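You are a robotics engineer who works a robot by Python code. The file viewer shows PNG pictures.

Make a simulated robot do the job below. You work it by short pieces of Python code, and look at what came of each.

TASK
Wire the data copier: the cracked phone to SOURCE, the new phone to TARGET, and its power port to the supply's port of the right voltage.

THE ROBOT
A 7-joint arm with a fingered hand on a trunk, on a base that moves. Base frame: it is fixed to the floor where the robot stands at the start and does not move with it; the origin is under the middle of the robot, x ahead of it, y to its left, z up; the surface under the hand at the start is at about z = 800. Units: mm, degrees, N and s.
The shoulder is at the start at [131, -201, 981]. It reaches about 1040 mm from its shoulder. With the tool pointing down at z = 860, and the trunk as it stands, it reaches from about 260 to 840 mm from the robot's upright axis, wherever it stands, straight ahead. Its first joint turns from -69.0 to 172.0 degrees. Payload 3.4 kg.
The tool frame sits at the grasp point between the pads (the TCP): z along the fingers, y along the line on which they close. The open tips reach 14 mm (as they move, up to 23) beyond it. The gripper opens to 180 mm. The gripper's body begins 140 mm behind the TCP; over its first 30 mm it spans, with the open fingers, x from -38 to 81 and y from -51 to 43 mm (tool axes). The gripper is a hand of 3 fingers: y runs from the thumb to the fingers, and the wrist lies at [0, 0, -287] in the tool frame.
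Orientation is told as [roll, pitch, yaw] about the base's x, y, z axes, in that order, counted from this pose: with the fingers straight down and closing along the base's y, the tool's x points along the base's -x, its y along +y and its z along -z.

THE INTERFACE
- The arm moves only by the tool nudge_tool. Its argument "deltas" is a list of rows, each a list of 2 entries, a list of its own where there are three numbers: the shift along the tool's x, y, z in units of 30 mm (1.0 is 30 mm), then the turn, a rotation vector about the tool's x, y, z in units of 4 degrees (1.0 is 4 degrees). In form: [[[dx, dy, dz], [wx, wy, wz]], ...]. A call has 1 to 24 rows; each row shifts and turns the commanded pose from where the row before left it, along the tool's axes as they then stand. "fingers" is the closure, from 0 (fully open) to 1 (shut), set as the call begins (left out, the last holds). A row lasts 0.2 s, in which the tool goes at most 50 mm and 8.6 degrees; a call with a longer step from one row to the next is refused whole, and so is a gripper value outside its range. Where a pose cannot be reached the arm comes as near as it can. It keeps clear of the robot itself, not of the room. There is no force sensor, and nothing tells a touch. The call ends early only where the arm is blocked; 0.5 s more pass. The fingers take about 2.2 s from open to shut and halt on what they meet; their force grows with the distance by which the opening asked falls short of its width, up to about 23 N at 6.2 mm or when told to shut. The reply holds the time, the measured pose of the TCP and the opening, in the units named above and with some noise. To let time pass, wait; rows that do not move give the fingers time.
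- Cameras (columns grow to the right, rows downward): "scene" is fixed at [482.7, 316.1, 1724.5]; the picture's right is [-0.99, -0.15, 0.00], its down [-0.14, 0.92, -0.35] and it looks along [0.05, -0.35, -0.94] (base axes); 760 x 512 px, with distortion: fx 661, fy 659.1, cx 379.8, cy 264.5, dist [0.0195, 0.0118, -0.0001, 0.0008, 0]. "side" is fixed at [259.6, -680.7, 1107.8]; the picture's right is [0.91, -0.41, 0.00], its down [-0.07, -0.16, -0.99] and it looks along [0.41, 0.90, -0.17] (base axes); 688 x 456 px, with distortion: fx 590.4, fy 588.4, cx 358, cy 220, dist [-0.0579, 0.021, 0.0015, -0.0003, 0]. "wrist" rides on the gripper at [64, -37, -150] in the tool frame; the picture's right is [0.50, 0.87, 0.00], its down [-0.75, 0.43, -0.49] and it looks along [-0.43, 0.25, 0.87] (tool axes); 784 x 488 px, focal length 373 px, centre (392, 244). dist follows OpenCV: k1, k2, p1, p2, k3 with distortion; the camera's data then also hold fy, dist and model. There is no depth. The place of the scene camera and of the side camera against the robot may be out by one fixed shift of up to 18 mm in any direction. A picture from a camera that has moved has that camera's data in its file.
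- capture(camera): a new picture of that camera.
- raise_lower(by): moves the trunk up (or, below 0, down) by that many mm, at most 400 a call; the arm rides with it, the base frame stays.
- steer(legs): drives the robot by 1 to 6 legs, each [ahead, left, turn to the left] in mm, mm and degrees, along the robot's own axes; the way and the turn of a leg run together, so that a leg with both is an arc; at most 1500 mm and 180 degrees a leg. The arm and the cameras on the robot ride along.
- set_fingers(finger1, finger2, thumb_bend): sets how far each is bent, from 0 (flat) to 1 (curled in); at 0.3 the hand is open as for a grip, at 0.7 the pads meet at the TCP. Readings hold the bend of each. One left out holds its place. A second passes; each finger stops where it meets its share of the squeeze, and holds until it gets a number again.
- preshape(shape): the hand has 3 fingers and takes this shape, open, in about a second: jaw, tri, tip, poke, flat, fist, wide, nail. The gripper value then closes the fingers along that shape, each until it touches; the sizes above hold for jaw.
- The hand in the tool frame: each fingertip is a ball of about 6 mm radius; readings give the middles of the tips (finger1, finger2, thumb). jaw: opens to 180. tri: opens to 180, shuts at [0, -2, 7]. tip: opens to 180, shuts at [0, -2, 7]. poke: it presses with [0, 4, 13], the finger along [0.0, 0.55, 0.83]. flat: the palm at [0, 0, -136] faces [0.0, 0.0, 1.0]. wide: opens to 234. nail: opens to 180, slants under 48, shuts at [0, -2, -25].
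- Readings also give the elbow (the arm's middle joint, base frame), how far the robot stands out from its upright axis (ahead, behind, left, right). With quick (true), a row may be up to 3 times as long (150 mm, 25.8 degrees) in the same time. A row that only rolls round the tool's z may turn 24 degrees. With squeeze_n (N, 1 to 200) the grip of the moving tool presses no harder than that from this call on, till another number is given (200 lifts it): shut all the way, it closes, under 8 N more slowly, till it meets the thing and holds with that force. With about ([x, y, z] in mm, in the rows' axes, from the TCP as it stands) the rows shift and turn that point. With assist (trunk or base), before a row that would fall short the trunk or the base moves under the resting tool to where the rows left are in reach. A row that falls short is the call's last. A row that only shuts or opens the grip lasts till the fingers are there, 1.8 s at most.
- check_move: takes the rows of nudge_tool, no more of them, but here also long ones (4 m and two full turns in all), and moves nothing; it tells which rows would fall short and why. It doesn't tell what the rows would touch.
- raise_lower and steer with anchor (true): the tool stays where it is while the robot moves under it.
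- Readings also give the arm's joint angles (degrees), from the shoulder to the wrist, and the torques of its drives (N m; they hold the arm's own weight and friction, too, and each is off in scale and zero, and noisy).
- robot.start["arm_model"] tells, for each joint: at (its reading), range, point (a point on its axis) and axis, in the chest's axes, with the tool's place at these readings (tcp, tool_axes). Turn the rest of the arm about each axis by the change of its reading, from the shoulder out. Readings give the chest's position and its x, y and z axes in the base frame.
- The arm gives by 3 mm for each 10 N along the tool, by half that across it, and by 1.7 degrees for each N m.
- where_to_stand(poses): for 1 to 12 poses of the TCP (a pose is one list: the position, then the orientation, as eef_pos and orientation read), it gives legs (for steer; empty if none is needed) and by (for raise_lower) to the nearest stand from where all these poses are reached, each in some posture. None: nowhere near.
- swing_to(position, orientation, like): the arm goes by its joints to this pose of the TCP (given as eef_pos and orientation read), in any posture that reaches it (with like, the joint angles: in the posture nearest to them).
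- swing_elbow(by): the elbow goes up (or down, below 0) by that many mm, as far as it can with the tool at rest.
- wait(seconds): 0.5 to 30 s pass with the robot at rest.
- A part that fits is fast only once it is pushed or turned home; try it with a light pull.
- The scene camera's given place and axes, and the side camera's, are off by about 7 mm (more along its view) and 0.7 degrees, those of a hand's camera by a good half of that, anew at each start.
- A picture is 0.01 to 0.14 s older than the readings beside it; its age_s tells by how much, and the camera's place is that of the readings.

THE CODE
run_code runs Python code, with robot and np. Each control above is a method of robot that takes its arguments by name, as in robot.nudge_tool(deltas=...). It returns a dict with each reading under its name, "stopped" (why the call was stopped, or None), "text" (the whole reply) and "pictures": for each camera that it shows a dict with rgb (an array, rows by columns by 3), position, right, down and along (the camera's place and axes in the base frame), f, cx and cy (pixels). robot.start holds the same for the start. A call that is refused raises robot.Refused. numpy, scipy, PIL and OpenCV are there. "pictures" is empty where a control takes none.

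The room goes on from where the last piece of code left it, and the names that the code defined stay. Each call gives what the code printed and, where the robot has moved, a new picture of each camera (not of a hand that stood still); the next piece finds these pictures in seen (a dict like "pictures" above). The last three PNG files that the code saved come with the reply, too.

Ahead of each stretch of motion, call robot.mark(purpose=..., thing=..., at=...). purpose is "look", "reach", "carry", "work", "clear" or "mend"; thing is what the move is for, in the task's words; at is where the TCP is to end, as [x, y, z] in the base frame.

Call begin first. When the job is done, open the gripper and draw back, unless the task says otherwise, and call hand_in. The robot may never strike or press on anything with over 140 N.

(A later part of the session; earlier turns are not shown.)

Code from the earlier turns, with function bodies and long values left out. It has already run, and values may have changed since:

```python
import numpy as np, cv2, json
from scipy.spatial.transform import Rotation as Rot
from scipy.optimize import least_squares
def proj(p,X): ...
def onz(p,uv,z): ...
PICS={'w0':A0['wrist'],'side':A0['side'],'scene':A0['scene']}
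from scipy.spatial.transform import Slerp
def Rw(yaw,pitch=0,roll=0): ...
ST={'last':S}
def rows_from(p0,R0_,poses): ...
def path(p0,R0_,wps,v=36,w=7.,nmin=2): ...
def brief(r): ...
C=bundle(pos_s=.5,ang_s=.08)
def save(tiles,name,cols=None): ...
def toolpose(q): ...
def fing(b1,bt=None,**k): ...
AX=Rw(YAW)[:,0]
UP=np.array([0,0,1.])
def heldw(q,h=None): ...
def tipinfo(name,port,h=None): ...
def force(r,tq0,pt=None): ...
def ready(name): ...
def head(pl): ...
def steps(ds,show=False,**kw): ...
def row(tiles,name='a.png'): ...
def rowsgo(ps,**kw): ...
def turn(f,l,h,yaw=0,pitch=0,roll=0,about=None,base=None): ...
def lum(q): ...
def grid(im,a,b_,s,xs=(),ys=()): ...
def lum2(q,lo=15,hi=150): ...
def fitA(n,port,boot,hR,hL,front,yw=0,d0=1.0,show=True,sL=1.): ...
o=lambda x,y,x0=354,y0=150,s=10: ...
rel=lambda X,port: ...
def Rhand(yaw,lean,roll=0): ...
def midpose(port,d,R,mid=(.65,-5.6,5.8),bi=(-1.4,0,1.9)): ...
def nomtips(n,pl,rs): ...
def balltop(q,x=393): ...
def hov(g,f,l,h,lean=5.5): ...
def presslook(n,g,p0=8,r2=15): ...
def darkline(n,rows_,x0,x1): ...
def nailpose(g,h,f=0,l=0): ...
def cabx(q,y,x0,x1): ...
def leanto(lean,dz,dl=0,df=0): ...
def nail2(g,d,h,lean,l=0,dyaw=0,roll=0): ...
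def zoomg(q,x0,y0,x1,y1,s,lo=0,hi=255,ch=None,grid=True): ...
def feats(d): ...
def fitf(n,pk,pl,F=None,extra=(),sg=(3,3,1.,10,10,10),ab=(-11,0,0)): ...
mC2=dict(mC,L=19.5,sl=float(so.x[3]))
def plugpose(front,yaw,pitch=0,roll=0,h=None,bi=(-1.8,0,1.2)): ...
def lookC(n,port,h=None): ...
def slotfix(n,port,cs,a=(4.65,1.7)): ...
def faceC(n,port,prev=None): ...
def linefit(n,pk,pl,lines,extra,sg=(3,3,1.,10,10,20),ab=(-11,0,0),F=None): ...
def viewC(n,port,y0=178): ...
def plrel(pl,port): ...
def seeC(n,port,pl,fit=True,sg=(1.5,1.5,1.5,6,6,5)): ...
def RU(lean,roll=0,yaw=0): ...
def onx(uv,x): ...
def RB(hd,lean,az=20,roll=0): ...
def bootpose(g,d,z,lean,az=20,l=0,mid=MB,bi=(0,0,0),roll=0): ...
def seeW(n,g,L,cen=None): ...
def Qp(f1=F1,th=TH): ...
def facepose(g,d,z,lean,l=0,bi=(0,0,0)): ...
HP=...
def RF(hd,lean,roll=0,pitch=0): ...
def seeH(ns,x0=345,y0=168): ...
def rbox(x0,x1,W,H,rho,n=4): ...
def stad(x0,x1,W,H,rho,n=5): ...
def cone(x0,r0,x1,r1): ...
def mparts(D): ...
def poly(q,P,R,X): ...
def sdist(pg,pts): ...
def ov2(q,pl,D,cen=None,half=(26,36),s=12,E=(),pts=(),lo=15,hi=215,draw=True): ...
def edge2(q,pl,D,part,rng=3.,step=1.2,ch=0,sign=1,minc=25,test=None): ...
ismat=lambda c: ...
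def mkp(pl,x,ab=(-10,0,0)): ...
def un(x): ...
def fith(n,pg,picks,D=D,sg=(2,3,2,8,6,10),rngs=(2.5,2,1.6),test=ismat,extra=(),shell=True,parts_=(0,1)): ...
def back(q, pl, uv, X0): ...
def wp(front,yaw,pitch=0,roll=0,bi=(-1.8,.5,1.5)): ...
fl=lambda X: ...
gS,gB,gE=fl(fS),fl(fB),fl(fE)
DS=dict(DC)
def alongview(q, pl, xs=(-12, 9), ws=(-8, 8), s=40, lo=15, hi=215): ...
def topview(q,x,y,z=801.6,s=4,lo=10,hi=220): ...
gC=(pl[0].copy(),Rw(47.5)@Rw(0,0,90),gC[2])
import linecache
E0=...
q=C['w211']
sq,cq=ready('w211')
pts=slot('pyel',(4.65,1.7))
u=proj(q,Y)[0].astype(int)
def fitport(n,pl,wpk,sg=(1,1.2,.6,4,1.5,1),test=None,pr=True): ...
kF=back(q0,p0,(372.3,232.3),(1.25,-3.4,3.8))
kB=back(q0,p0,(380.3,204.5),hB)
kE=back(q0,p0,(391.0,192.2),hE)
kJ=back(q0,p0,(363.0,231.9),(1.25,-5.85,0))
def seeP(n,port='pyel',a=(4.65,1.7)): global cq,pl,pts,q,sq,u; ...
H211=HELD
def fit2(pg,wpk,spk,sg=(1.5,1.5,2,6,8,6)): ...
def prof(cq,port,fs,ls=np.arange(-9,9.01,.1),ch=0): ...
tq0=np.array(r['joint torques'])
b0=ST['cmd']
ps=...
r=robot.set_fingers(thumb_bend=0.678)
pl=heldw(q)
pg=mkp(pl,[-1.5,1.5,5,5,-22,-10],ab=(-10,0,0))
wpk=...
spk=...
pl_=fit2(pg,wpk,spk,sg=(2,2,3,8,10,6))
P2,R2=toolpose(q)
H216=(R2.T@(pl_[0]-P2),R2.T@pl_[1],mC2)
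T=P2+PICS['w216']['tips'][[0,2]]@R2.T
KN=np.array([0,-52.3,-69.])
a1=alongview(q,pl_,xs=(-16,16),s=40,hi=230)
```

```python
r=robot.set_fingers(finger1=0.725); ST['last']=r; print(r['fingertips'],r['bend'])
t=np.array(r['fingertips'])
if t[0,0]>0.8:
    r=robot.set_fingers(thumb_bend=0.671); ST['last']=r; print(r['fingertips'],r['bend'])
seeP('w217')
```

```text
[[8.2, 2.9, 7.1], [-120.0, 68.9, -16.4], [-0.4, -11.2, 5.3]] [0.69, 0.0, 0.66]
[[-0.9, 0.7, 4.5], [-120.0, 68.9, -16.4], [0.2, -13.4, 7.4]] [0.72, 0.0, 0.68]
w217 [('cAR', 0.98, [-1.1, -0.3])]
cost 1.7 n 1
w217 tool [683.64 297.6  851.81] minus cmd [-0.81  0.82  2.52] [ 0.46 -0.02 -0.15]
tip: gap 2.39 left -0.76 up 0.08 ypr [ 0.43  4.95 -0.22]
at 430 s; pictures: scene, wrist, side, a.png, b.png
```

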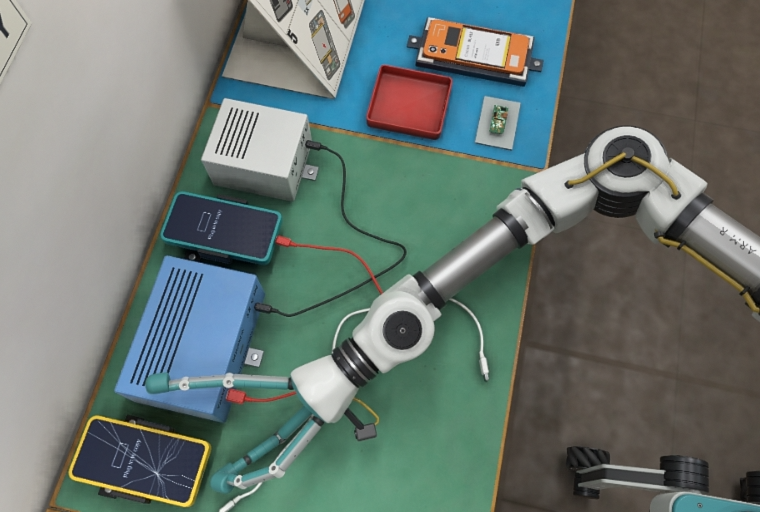

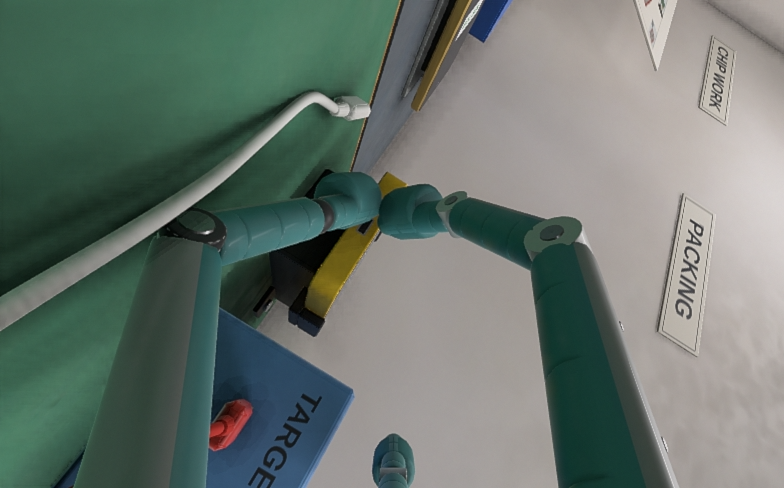

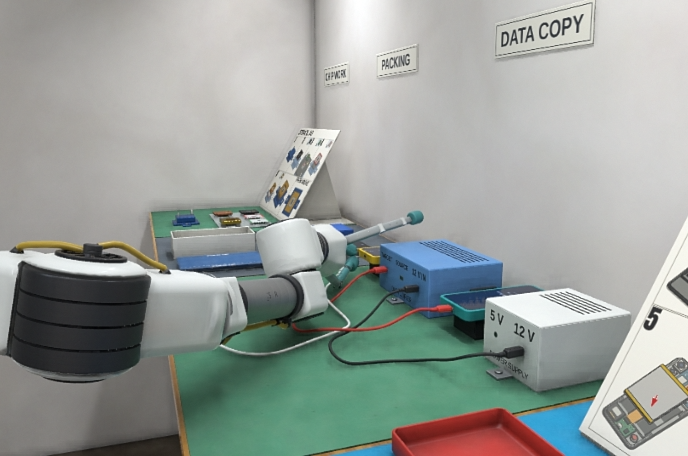

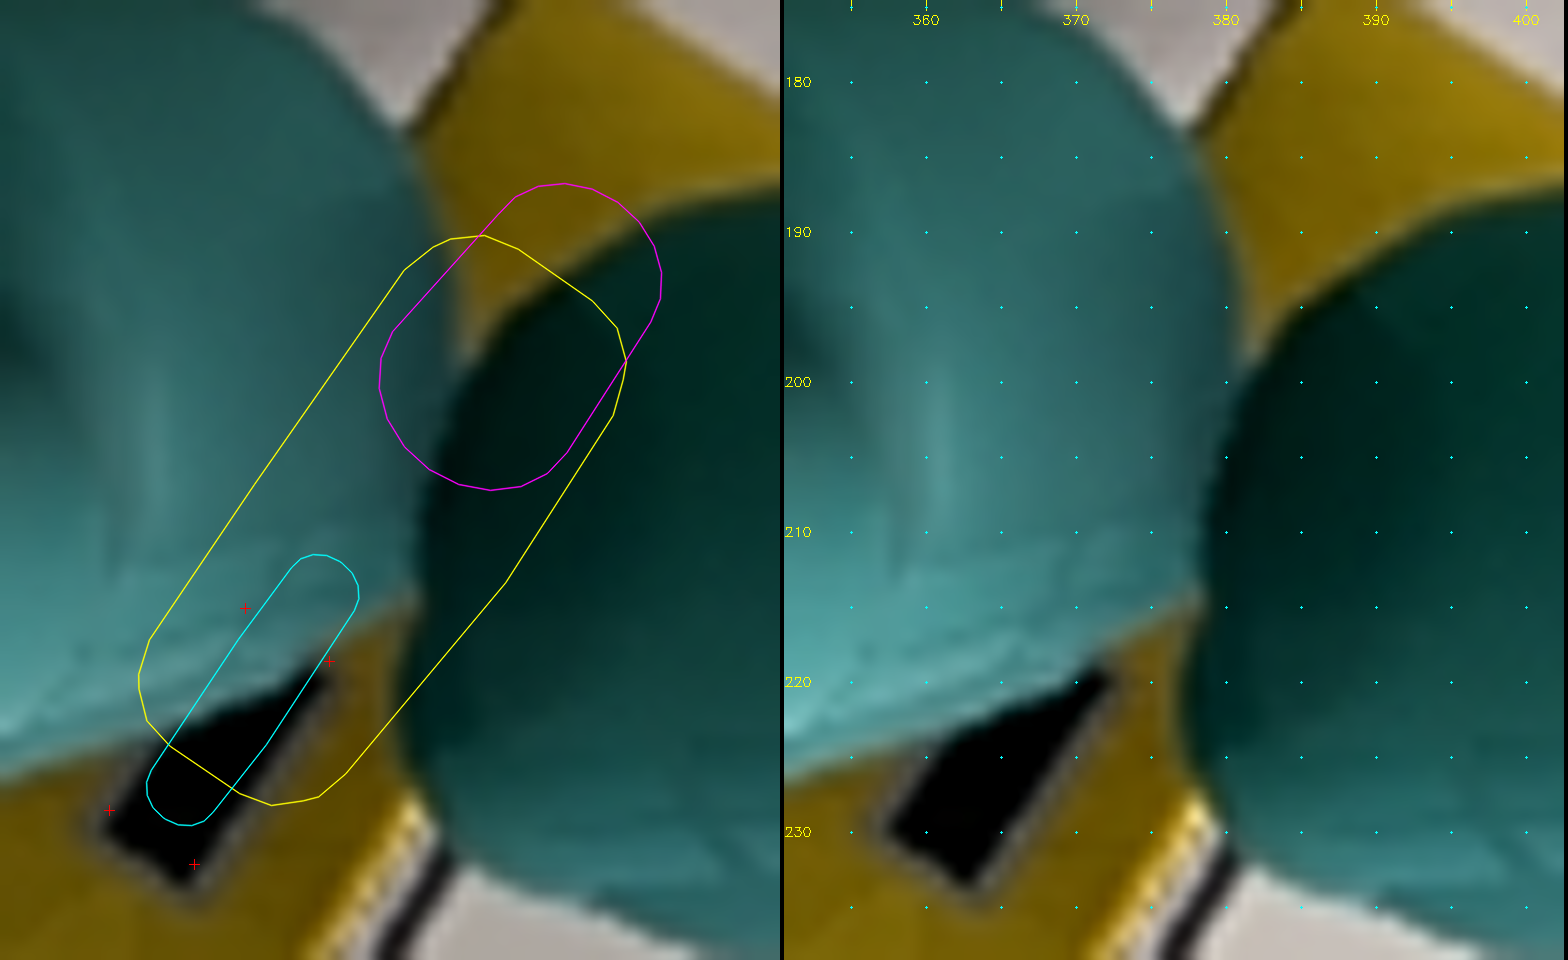

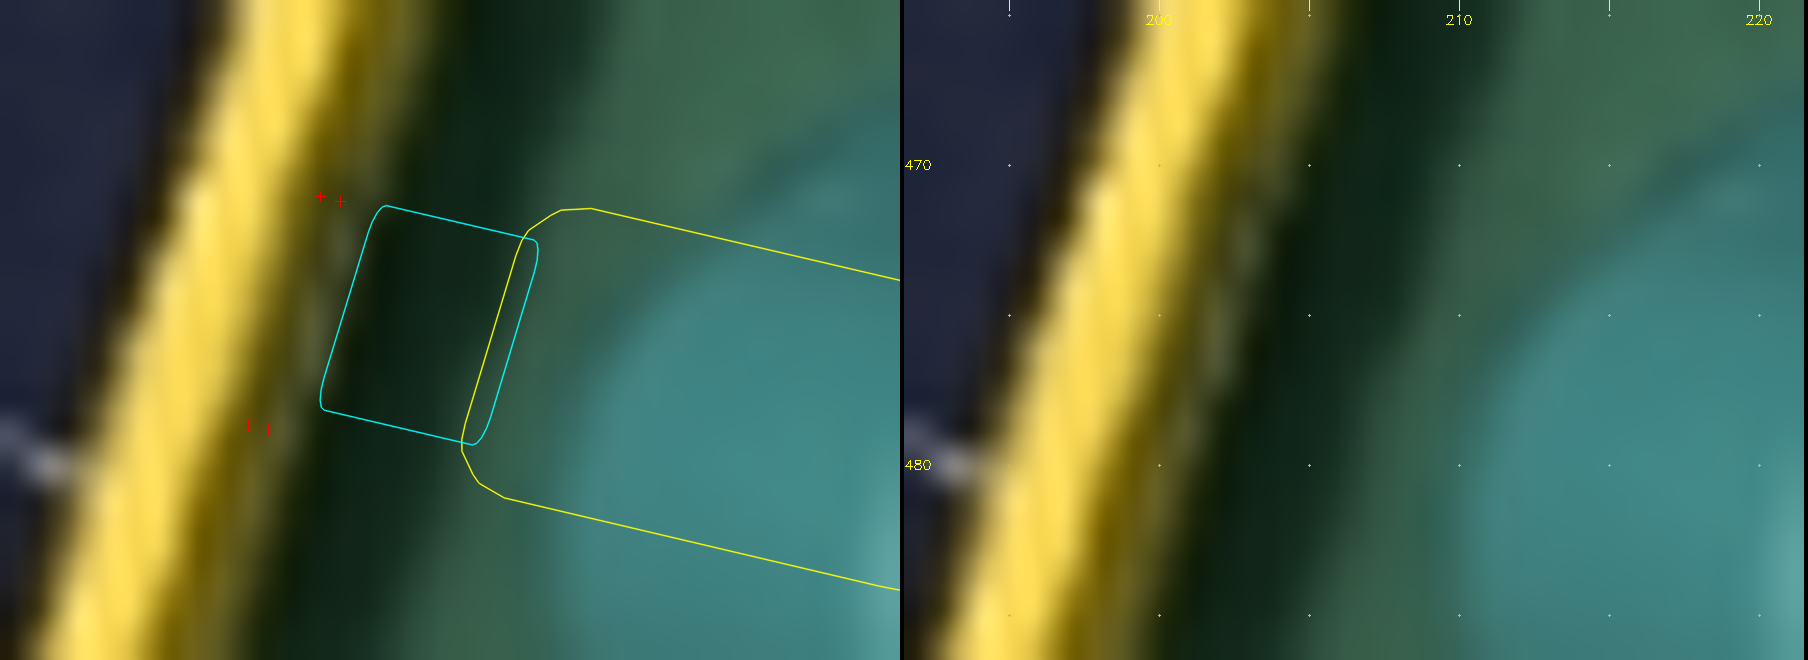

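```python
row([zoomg(q,320,85,385,130,16,15,215),zoomg(cq,212,488,252,512,22,15,255)])
print(onz(cq,(227,506),808).round(1),onz(q,(355,108),807).round(1))
```

```text
[676.3 331.9 808. ] [684.6 339.  807. ]
at 430 s; pictures: a.png
```

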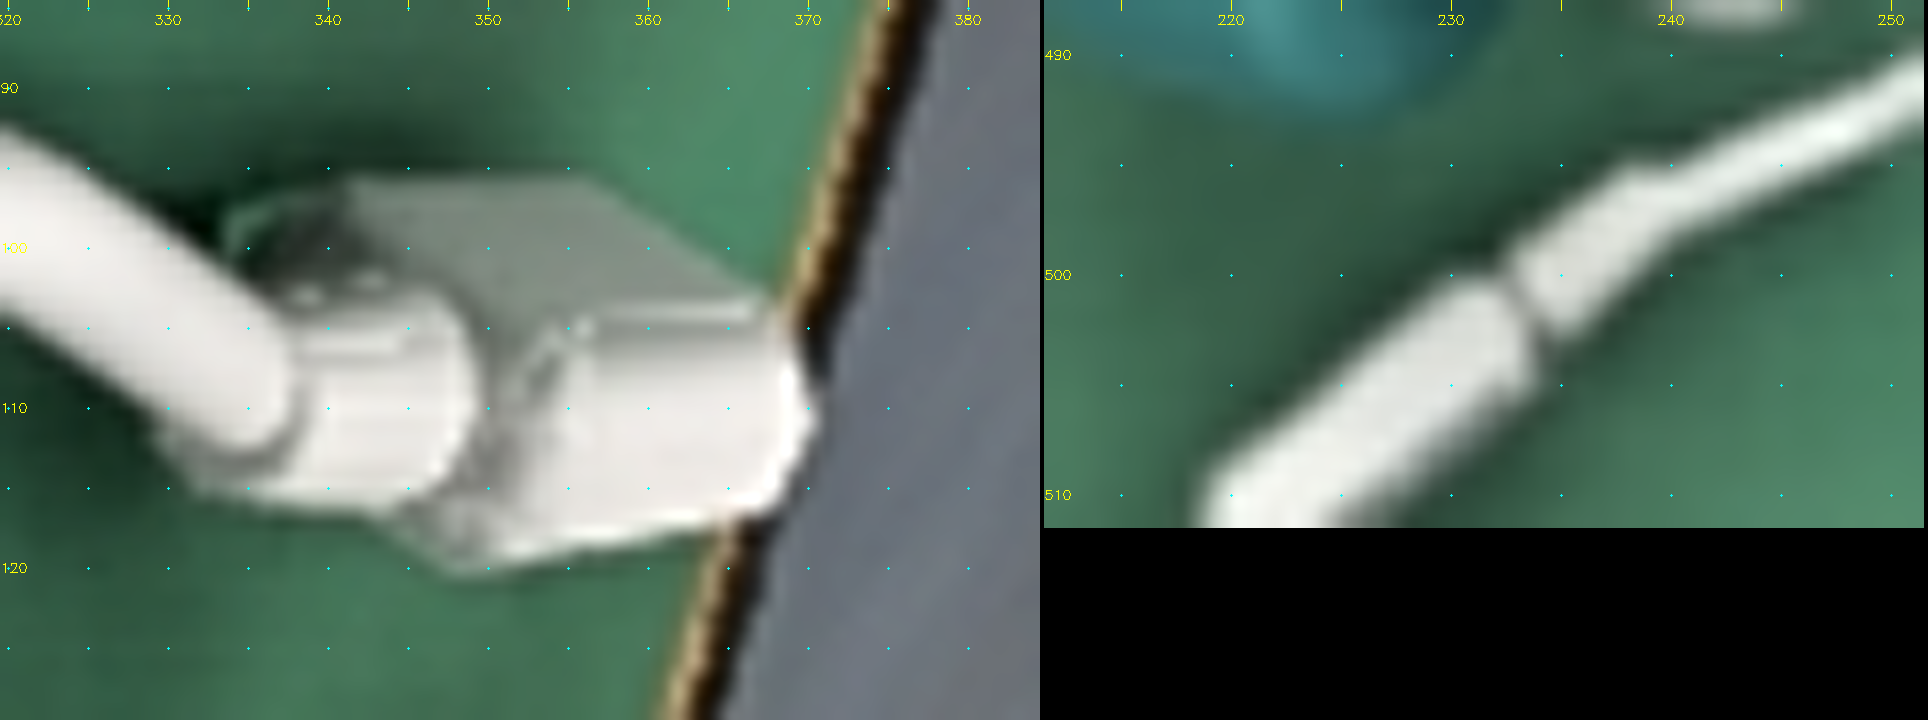

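```python
q=C['w204']; sq,cq=ready('w204'); P2,R2=toolpose(q)
pg=(P2+R2@(H211[0]+[1,4,0]),R2@H211[1])
wpk=[(gS,(372.5,239.9),.35),(gB,(389,208.8),.6),(gE,(397.9,195),.6)]
spk=[((7.8,-4.15,0),(217.2,476.8),.5),((7.8,4.15,0),(215.4,483.1),.5),((1.25,0,2),(221.9,481.4),.5),((-2,-5.9,1),(225.5,476.3),.7),((-1,5.9,1),(222.8,487.3),.7)]
pl_=fit2(pg,wpk,spk,sg=(2,2,2,6,6,3)); H204=(R2.T@(pl_[0]-P2),R2.T@pl_[1],mC2)
h_=H204; print('a',h_[1][:,0].round(3),'n',h_[1][:,2].round(3),'front',h_[0].round(1),'knuckle in plug',((np.array([0,-51,-69])-h_[0])@h_[1]).round(1))
T=P2+PICS['w204']['tips'][[0,2]]@R2.T; print('tips in plug',((T-pl_[0])@pl_[1]).round(1).tolist())
a1=alongview(q,pl_,xs=(-14,16),s=30); a2=alongview(C['w202'],heldw(C['w202'],H204),xs=(-14,16),s=30); row([a1[0],a2[0]])
save([zoomg(C[n],130,160,480,280,5,10,200,grid=False) for n in ('w204','w211')],'b.png',1)
```

```text
y [ 0.34 -0.89  0.74 -1.51 -3.69  0.21] sd [0.35 0.27 0.22 0.67 0.53 2.92] res [-0.2  0.1  0.9  0.3 -0.6 -0.2  0.9 -0.2  0.9  1.4 -0.8  0.1  0.1  0.9 -0.8 -0.7]
a [-0.88  0.12  0.46] n [ 0.04  0.98 -0.18] front [-11.4  -1.   13. ] knuckle in plug [-53.8 -72.9 -33.8]
tips in plug [[-14.0, 0.8, 8.0], [-13.4, -0.5, -7.7]]
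view angle about axis -1.1 off axis 37.9
view angle about axis -1.1 off axis 37.9
at 430 s; pictures: a.png, b.png
```

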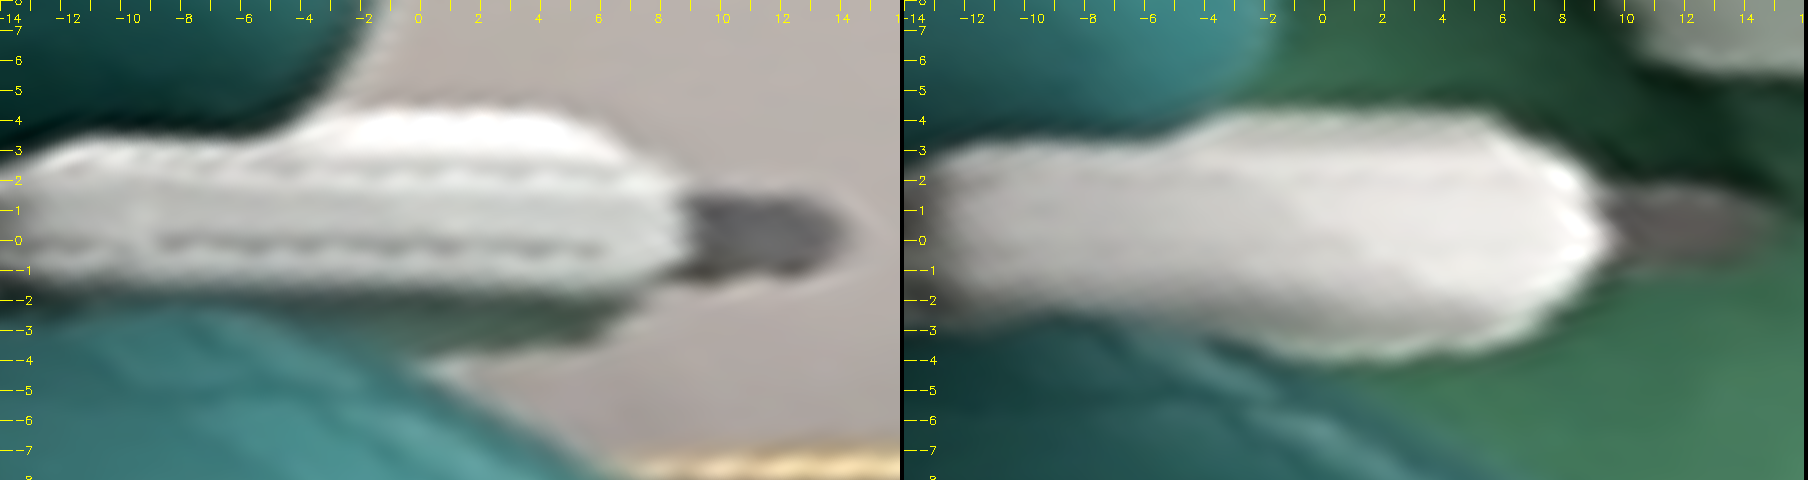

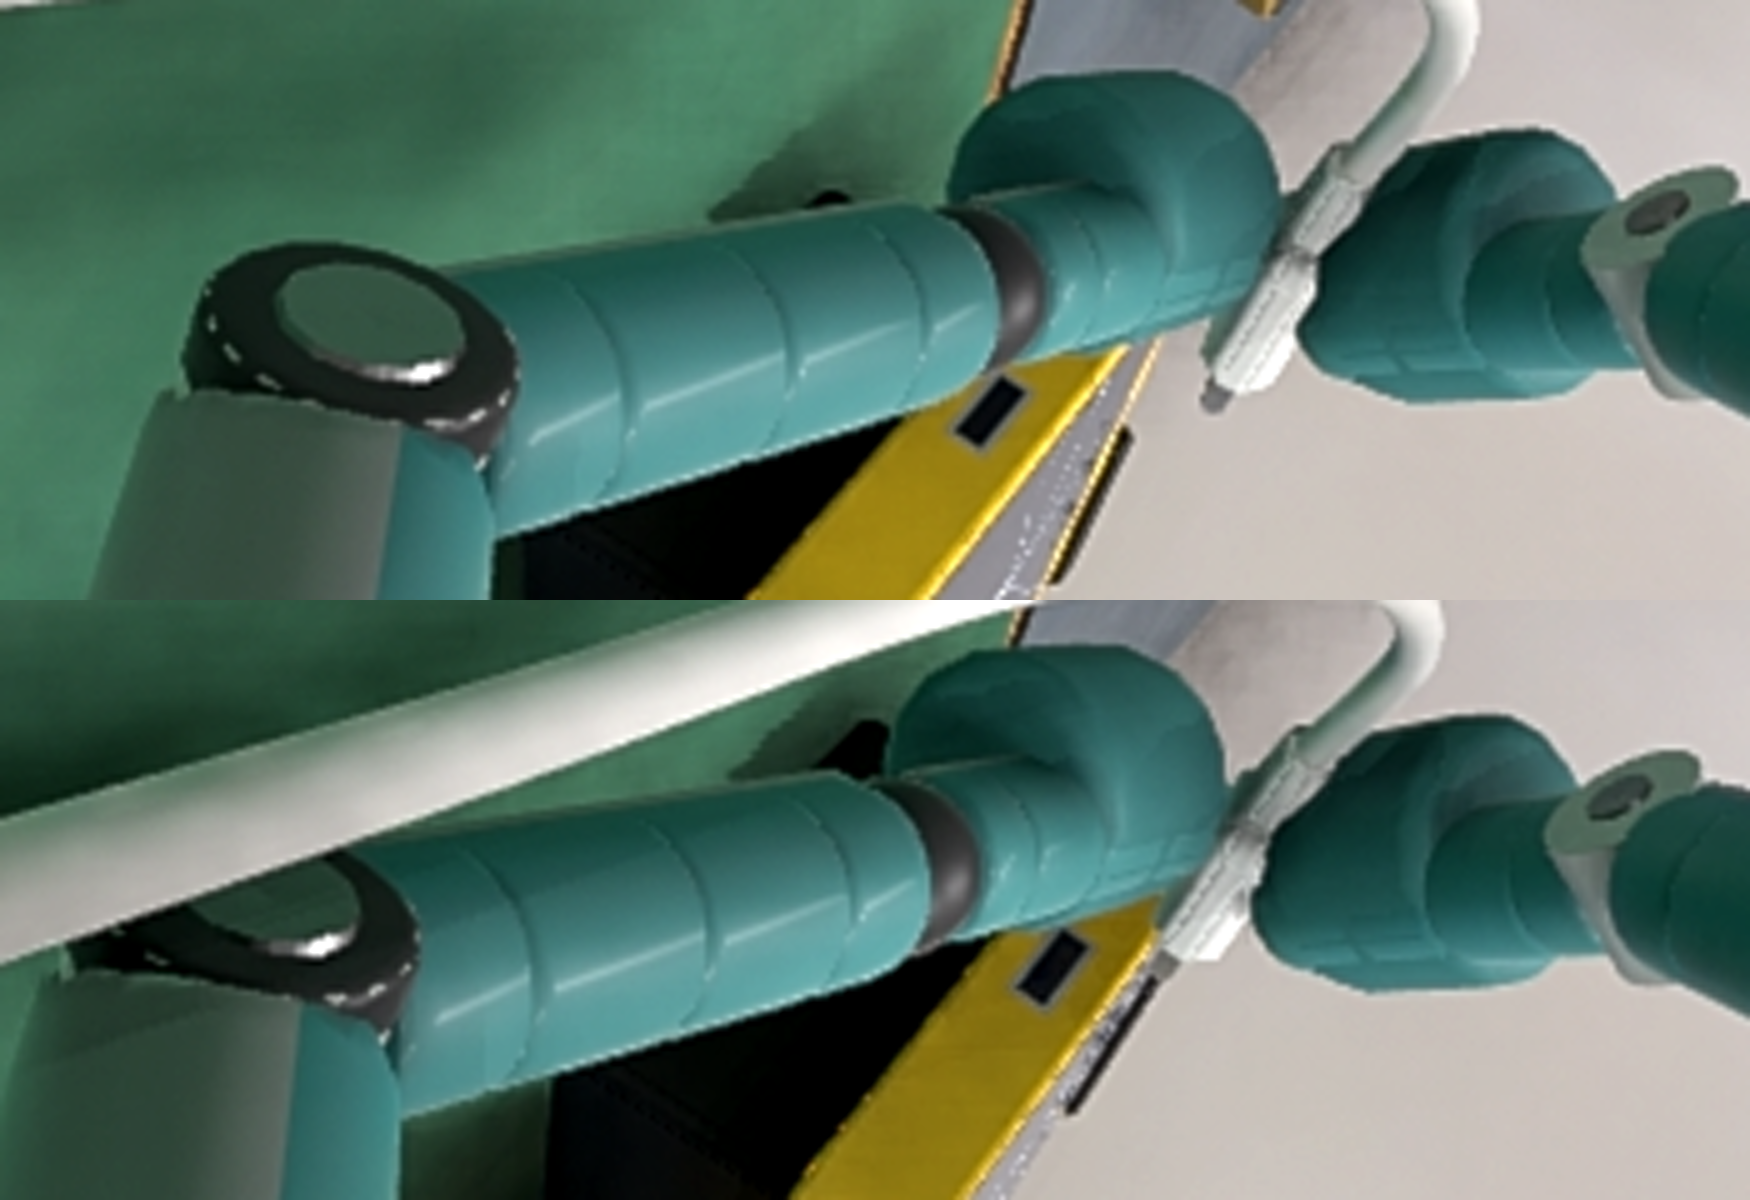

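```python
q=C['w217']; sq,cq=ready('w217')
pg=(np.array([684.,340.,807.5]),Rw(50)@Rw(0,0,-90))
wpk=[((-20.2,-3.1,0),(349.0,109.0),1.),((-28.8,-2.6,0),(339.0,109.5),1.5),((1.25,-5.85,0),(370.0,111.0),.8)]
spk=[((-20.4,-3,0),(232.9,501.9),.4),((-28.8,0,0),(239.3,496.5),.5),((0,-4,-3.5),(219.0,509.3),.7)]
pl_=fit2(pg,wpk,spk,sg=(6,6,.2,8,.5,1))
for rng in (2.5,2):
    base=pl_; E0=edge2(q,pl_,DS,0,rng,ch='y',test=ismat,minc=15); E1=edge2(cq,pl_,DS,0,1.6,ch='y',test=ismat); E1=E1[E1[:,1]<510]
    so=least_squares(lambda y:np.r_[sdist(poly(q,*mkp(base,y),mparts(DS)[0]),E0)/.4,sdist(poly(cq,*mkp(base,y),mparts(DS)[0]),E1)/.6,y/[1,1,.2,3,.5,1]],np.zeros(6),loss='soft_l1'); pl_=mkp(base,so.x); print(so.x.round(2),len(E0),len(E1))
print(pl_[0],Rot.from_matrix(pl_[1]).as_euler('ZYX',degrees=True))
row([ov2(q,pl_,DS,half=(32,22),s=16,E=[E0]),ov2(cq,pl_,DS,cen=(230,501),half=(18,11),s=22,hi=255,E=[E1])])
gC=(pl_[0].copy(),Rw(head(pl_))@Rw(0,0,90),gC[2])
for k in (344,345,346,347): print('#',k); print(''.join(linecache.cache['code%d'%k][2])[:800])
```

```text
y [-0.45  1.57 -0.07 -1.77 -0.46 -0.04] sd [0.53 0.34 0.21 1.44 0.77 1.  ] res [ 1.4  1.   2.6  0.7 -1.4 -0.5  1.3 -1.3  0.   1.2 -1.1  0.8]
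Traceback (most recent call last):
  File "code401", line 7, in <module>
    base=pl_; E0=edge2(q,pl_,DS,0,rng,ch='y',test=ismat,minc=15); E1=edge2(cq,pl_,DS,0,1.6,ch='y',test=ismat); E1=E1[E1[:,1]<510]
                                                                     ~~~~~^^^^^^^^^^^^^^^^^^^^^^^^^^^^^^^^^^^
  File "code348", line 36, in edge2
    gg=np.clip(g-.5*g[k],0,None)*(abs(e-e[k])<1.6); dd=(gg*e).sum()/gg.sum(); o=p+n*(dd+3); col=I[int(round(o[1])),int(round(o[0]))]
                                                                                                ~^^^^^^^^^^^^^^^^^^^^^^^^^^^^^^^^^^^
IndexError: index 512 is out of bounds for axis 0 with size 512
at 430 s; pictures: none, as the robot has not moved
```

```python
for rng in (2.5,2):
    base=pl_; E0=edge2(q,pl_,DS,0,rng,ch='y',test=ismat,minc=15)
    so=least_squares(lambda y:np.r_[sdist(poly(q,*mkp(base,y),mparts(DS)[0]),E0)/.4,np.concatenate([(proj(cq,mkp(base,y)[0]+mkp(base,y)[1]@np.array(X,float))[0]-uv)/s for X,uv,s in spk]),y/[1,1,.2,3,.5,1]],np.zeros(6),loss='soft_l1'); pl_=mkp(base,so.x); print(so.x.round(2),len(E0))
print(pl_[0],Rot.from_matrix(pl_[1]).as_euler('ZYX',degrees=True))
row([ov2(q,pl_,DS,half=(32,22),s=16,E=[E0]),ov2(cq,pl_,DS,cen=(230,501),half=(18,11),s=22,hi=255)])
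gC=(pl_[0].copy(),Rw(head(pl_))@Rw(0,0,90),gC[2])
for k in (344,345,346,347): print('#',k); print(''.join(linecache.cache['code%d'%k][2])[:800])
```

```text
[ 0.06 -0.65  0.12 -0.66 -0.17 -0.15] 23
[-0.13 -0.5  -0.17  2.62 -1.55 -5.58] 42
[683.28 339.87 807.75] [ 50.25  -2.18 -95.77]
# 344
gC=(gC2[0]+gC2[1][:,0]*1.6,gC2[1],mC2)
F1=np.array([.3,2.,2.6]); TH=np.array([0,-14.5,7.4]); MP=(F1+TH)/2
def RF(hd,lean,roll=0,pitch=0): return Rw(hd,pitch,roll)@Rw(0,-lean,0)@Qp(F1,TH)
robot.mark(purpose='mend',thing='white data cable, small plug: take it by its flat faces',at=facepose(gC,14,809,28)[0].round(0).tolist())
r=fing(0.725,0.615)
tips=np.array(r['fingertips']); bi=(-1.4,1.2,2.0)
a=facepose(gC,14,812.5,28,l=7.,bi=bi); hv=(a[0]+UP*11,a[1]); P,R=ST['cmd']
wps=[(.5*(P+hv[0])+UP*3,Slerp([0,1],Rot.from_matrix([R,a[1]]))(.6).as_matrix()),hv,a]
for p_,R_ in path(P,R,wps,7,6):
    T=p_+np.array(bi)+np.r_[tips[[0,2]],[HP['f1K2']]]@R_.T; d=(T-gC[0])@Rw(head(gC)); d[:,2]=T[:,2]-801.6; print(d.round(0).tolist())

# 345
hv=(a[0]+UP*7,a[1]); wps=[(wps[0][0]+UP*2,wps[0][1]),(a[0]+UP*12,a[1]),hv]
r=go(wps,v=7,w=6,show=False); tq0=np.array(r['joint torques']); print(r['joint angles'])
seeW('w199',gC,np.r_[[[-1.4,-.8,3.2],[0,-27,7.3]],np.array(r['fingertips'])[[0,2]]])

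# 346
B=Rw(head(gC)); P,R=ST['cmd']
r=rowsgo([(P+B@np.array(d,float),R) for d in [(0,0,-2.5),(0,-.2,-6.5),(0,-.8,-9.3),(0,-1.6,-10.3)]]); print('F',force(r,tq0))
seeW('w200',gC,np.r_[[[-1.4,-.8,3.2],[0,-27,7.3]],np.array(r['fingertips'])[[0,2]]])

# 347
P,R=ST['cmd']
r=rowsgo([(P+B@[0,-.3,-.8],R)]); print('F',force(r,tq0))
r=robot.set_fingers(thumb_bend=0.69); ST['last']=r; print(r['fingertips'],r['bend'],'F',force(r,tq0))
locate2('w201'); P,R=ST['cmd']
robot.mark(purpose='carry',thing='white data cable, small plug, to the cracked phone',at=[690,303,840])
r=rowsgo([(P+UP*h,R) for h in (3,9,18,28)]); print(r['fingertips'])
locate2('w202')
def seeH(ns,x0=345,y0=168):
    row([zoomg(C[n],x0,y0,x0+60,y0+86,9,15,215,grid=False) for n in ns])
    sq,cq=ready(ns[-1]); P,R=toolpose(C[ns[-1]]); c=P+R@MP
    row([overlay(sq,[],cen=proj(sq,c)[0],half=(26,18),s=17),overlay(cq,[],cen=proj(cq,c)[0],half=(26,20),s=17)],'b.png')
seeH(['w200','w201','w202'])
at 430 s; pictures: a.png
```

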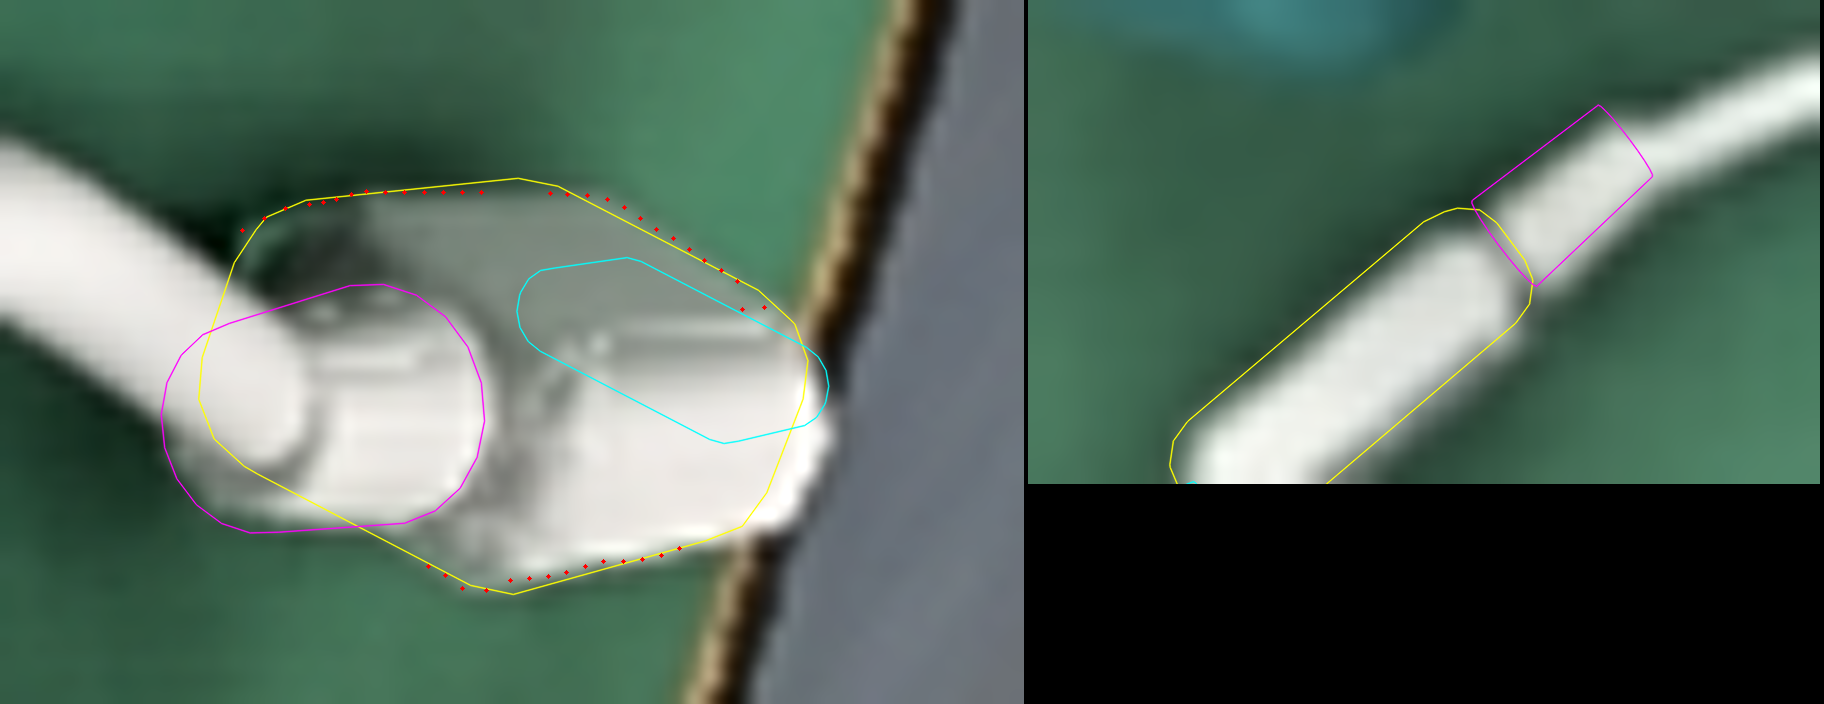

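```python
F1=np.array([.3,2.,2.6]); TH=np.array([0,-14.5,7.4]); MP=(F1+TH)/2
gC[0][1]+=.4; gC=(gC[0],Rw(49.5)@Rw(0,0,90),gC[2])
bi=(-1.6,.3,2.6)
a=facepose(gC,15,809.5,28,l=4.5,bi=bi); hv=(a[0]+UP*16,a[1]); P,R=ST['cmd']
sl=Slerp([0,1],Rot.from_matrix([R,hv[1]]))
wps=[(P+np.array([-9,4,8.]),sl(.2).as_matrix()),(np.array([667,316,850.]),sl(.62).as_matrix()),hv]
pp=path(P,R,wps,20,7.6); print(len(pp),hv[0])
hp=np.array([[0,-13,7],[0,-42,-27],[0,-56,-70],HP['f1K2'],HP['f2tip'],HP['f2K'],HP['cam']])
for p_,R_ in pp[::2]+pp[-1:]: print((p_+hp@R_.T).round(0).astype(int).tolist())
cm=robot.check_move(deltas=rows_from(P,R,pp+[a]))['text']; print(cm)
```

```text
16 [665.31 335.38 825.72]
[[686, 299, 836], [660, 268, 817], [631, 234, 814], [649, 299, 871], [773, 222, 926], [692, 196, 917], [534, 222, 851]]
[[681, 299, 842], [659, 263, 828], [634, 226, 831], [642, 301, 874], [769, 250, 950], [691, 214, 942], [536, 210, 864]]
[[678, 300, 843], [661, 259, 837], [640, 221, 846], [636, 304, 872], [761, 287, 963], [688, 241, 960], [542, 201, 877]]
[[676, 303, 842], [665, 260, 844], [646, 222, 861], [632, 308, 867], [751, 326, 967], [683, 272, 970], [549, 198, 890]]
[[675, 307, 841], [668, 264, 852], [653, 229, 876], [629, 312, 861], [737, 366, 961], [676, 306, 972], [557, 200, 904]]
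[[675, 312, 838], [673, 272, 858], [659, 241, 889], [628, 316, 855], [721, 403, 945], [666, 339, 966], [564, 208, 917]]
[[676, 318, 832], [676, 284, 860], [663, 259, 896], [627, 320, 844], [703, 435, 918], [654, 372, 950], [571, 222, 926]]
[[677, 325, 825], [678, 297, 859], [665, 279, 898], [627, 324, 834], [687, 458, 887], [641, 398, 928], [575, 238, 931]]
[[677, 327, 823], [678, 300, 859], [665, 283, 898], [627, 325, 832], [684, 463, 880], [639, 403, 923], [576, 242, 931]]
every row is in reach
fingertips at the last pose, as now bent (base frame): [[668.0, 337.0, 809.0], [684.0, 462.0, 866.0], [677.0, 327.0, 808.0]]
at 430 s; pictures: scene, wrist, side
```

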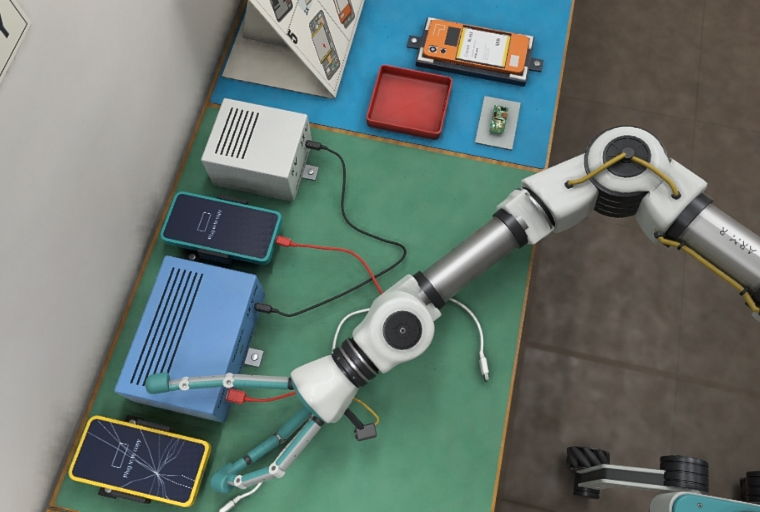

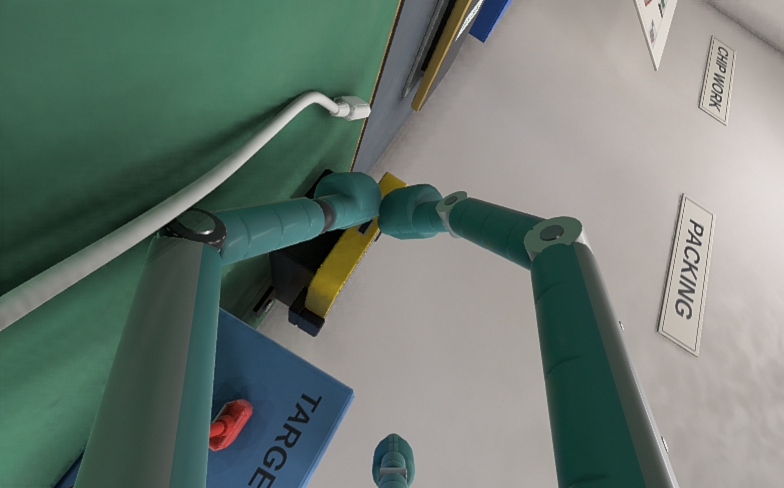

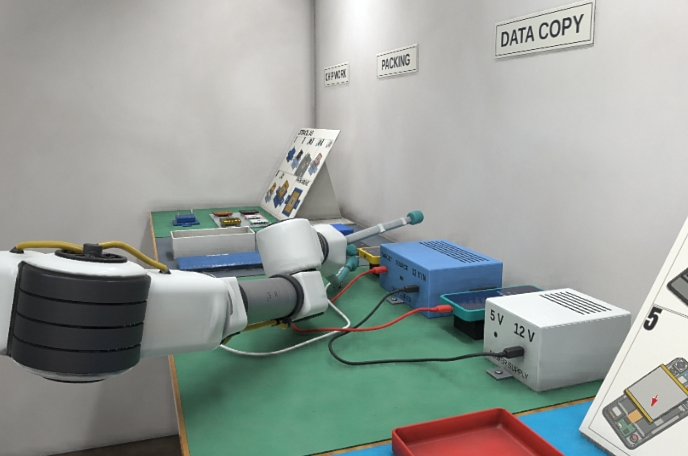

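```python
robot.mark(purpose='mend',thing='small plug of the white cable',at=[float(x) for x in hv[0]])
r=rowsgo(pp); brief(r)
r=fing(0.729,0.615); tq0=np.array(r['joint torques'])
seeW('w218',gC,np.array(r['fingertips'])[[0,2]])
row([zoomg(C[n],370,175,470,245,6,10,200) for n in ('w199','w211','w218')],'c.png')
```

```text
{'stopped': None, 'clock': 434.0, 'eef_pos': [663.5, 336.7, 827.5], 'orientation': [-15.3, -28.4, 48.2], 'bend': [0.72, 0.0, 0.68], 'fingertips': [[0.0, 0.4, 3.3], [-120.0, 68.9, -16.4], [0.2, -13.4, 7.4]], 'joint angles': [145.8, 11.5, -127.4, 67.6, -65.3, 49.2, 94.1], 'joint torques': [26.18, 0.91, 7.17, -6.73, 0.57, -0.31, -0.06], 'elbow': [274.5, 33.8, 1145.6]}
bend [0.72, 0.0, 0.61] tips [[0.0, 0.4, 3.3], [-0.4, -26.2, 7.2]] centres 26.89 tq [25.74, 0.8, 7.11, -6.36, 0.43, -0.3, -0.05] None
w218 []
w218 tool [663.12 336.52 827.92] minus cmd [-2.19  1.14  2.19] [0.29 0.19 0.04]
tips (fwd,left,height) [[-14.4, 12.4, 24.0], [-16.2, -14.3, 27.1]]
at 435 s; pictures: scene, wrist, side, a.png, b.png, c.png
```

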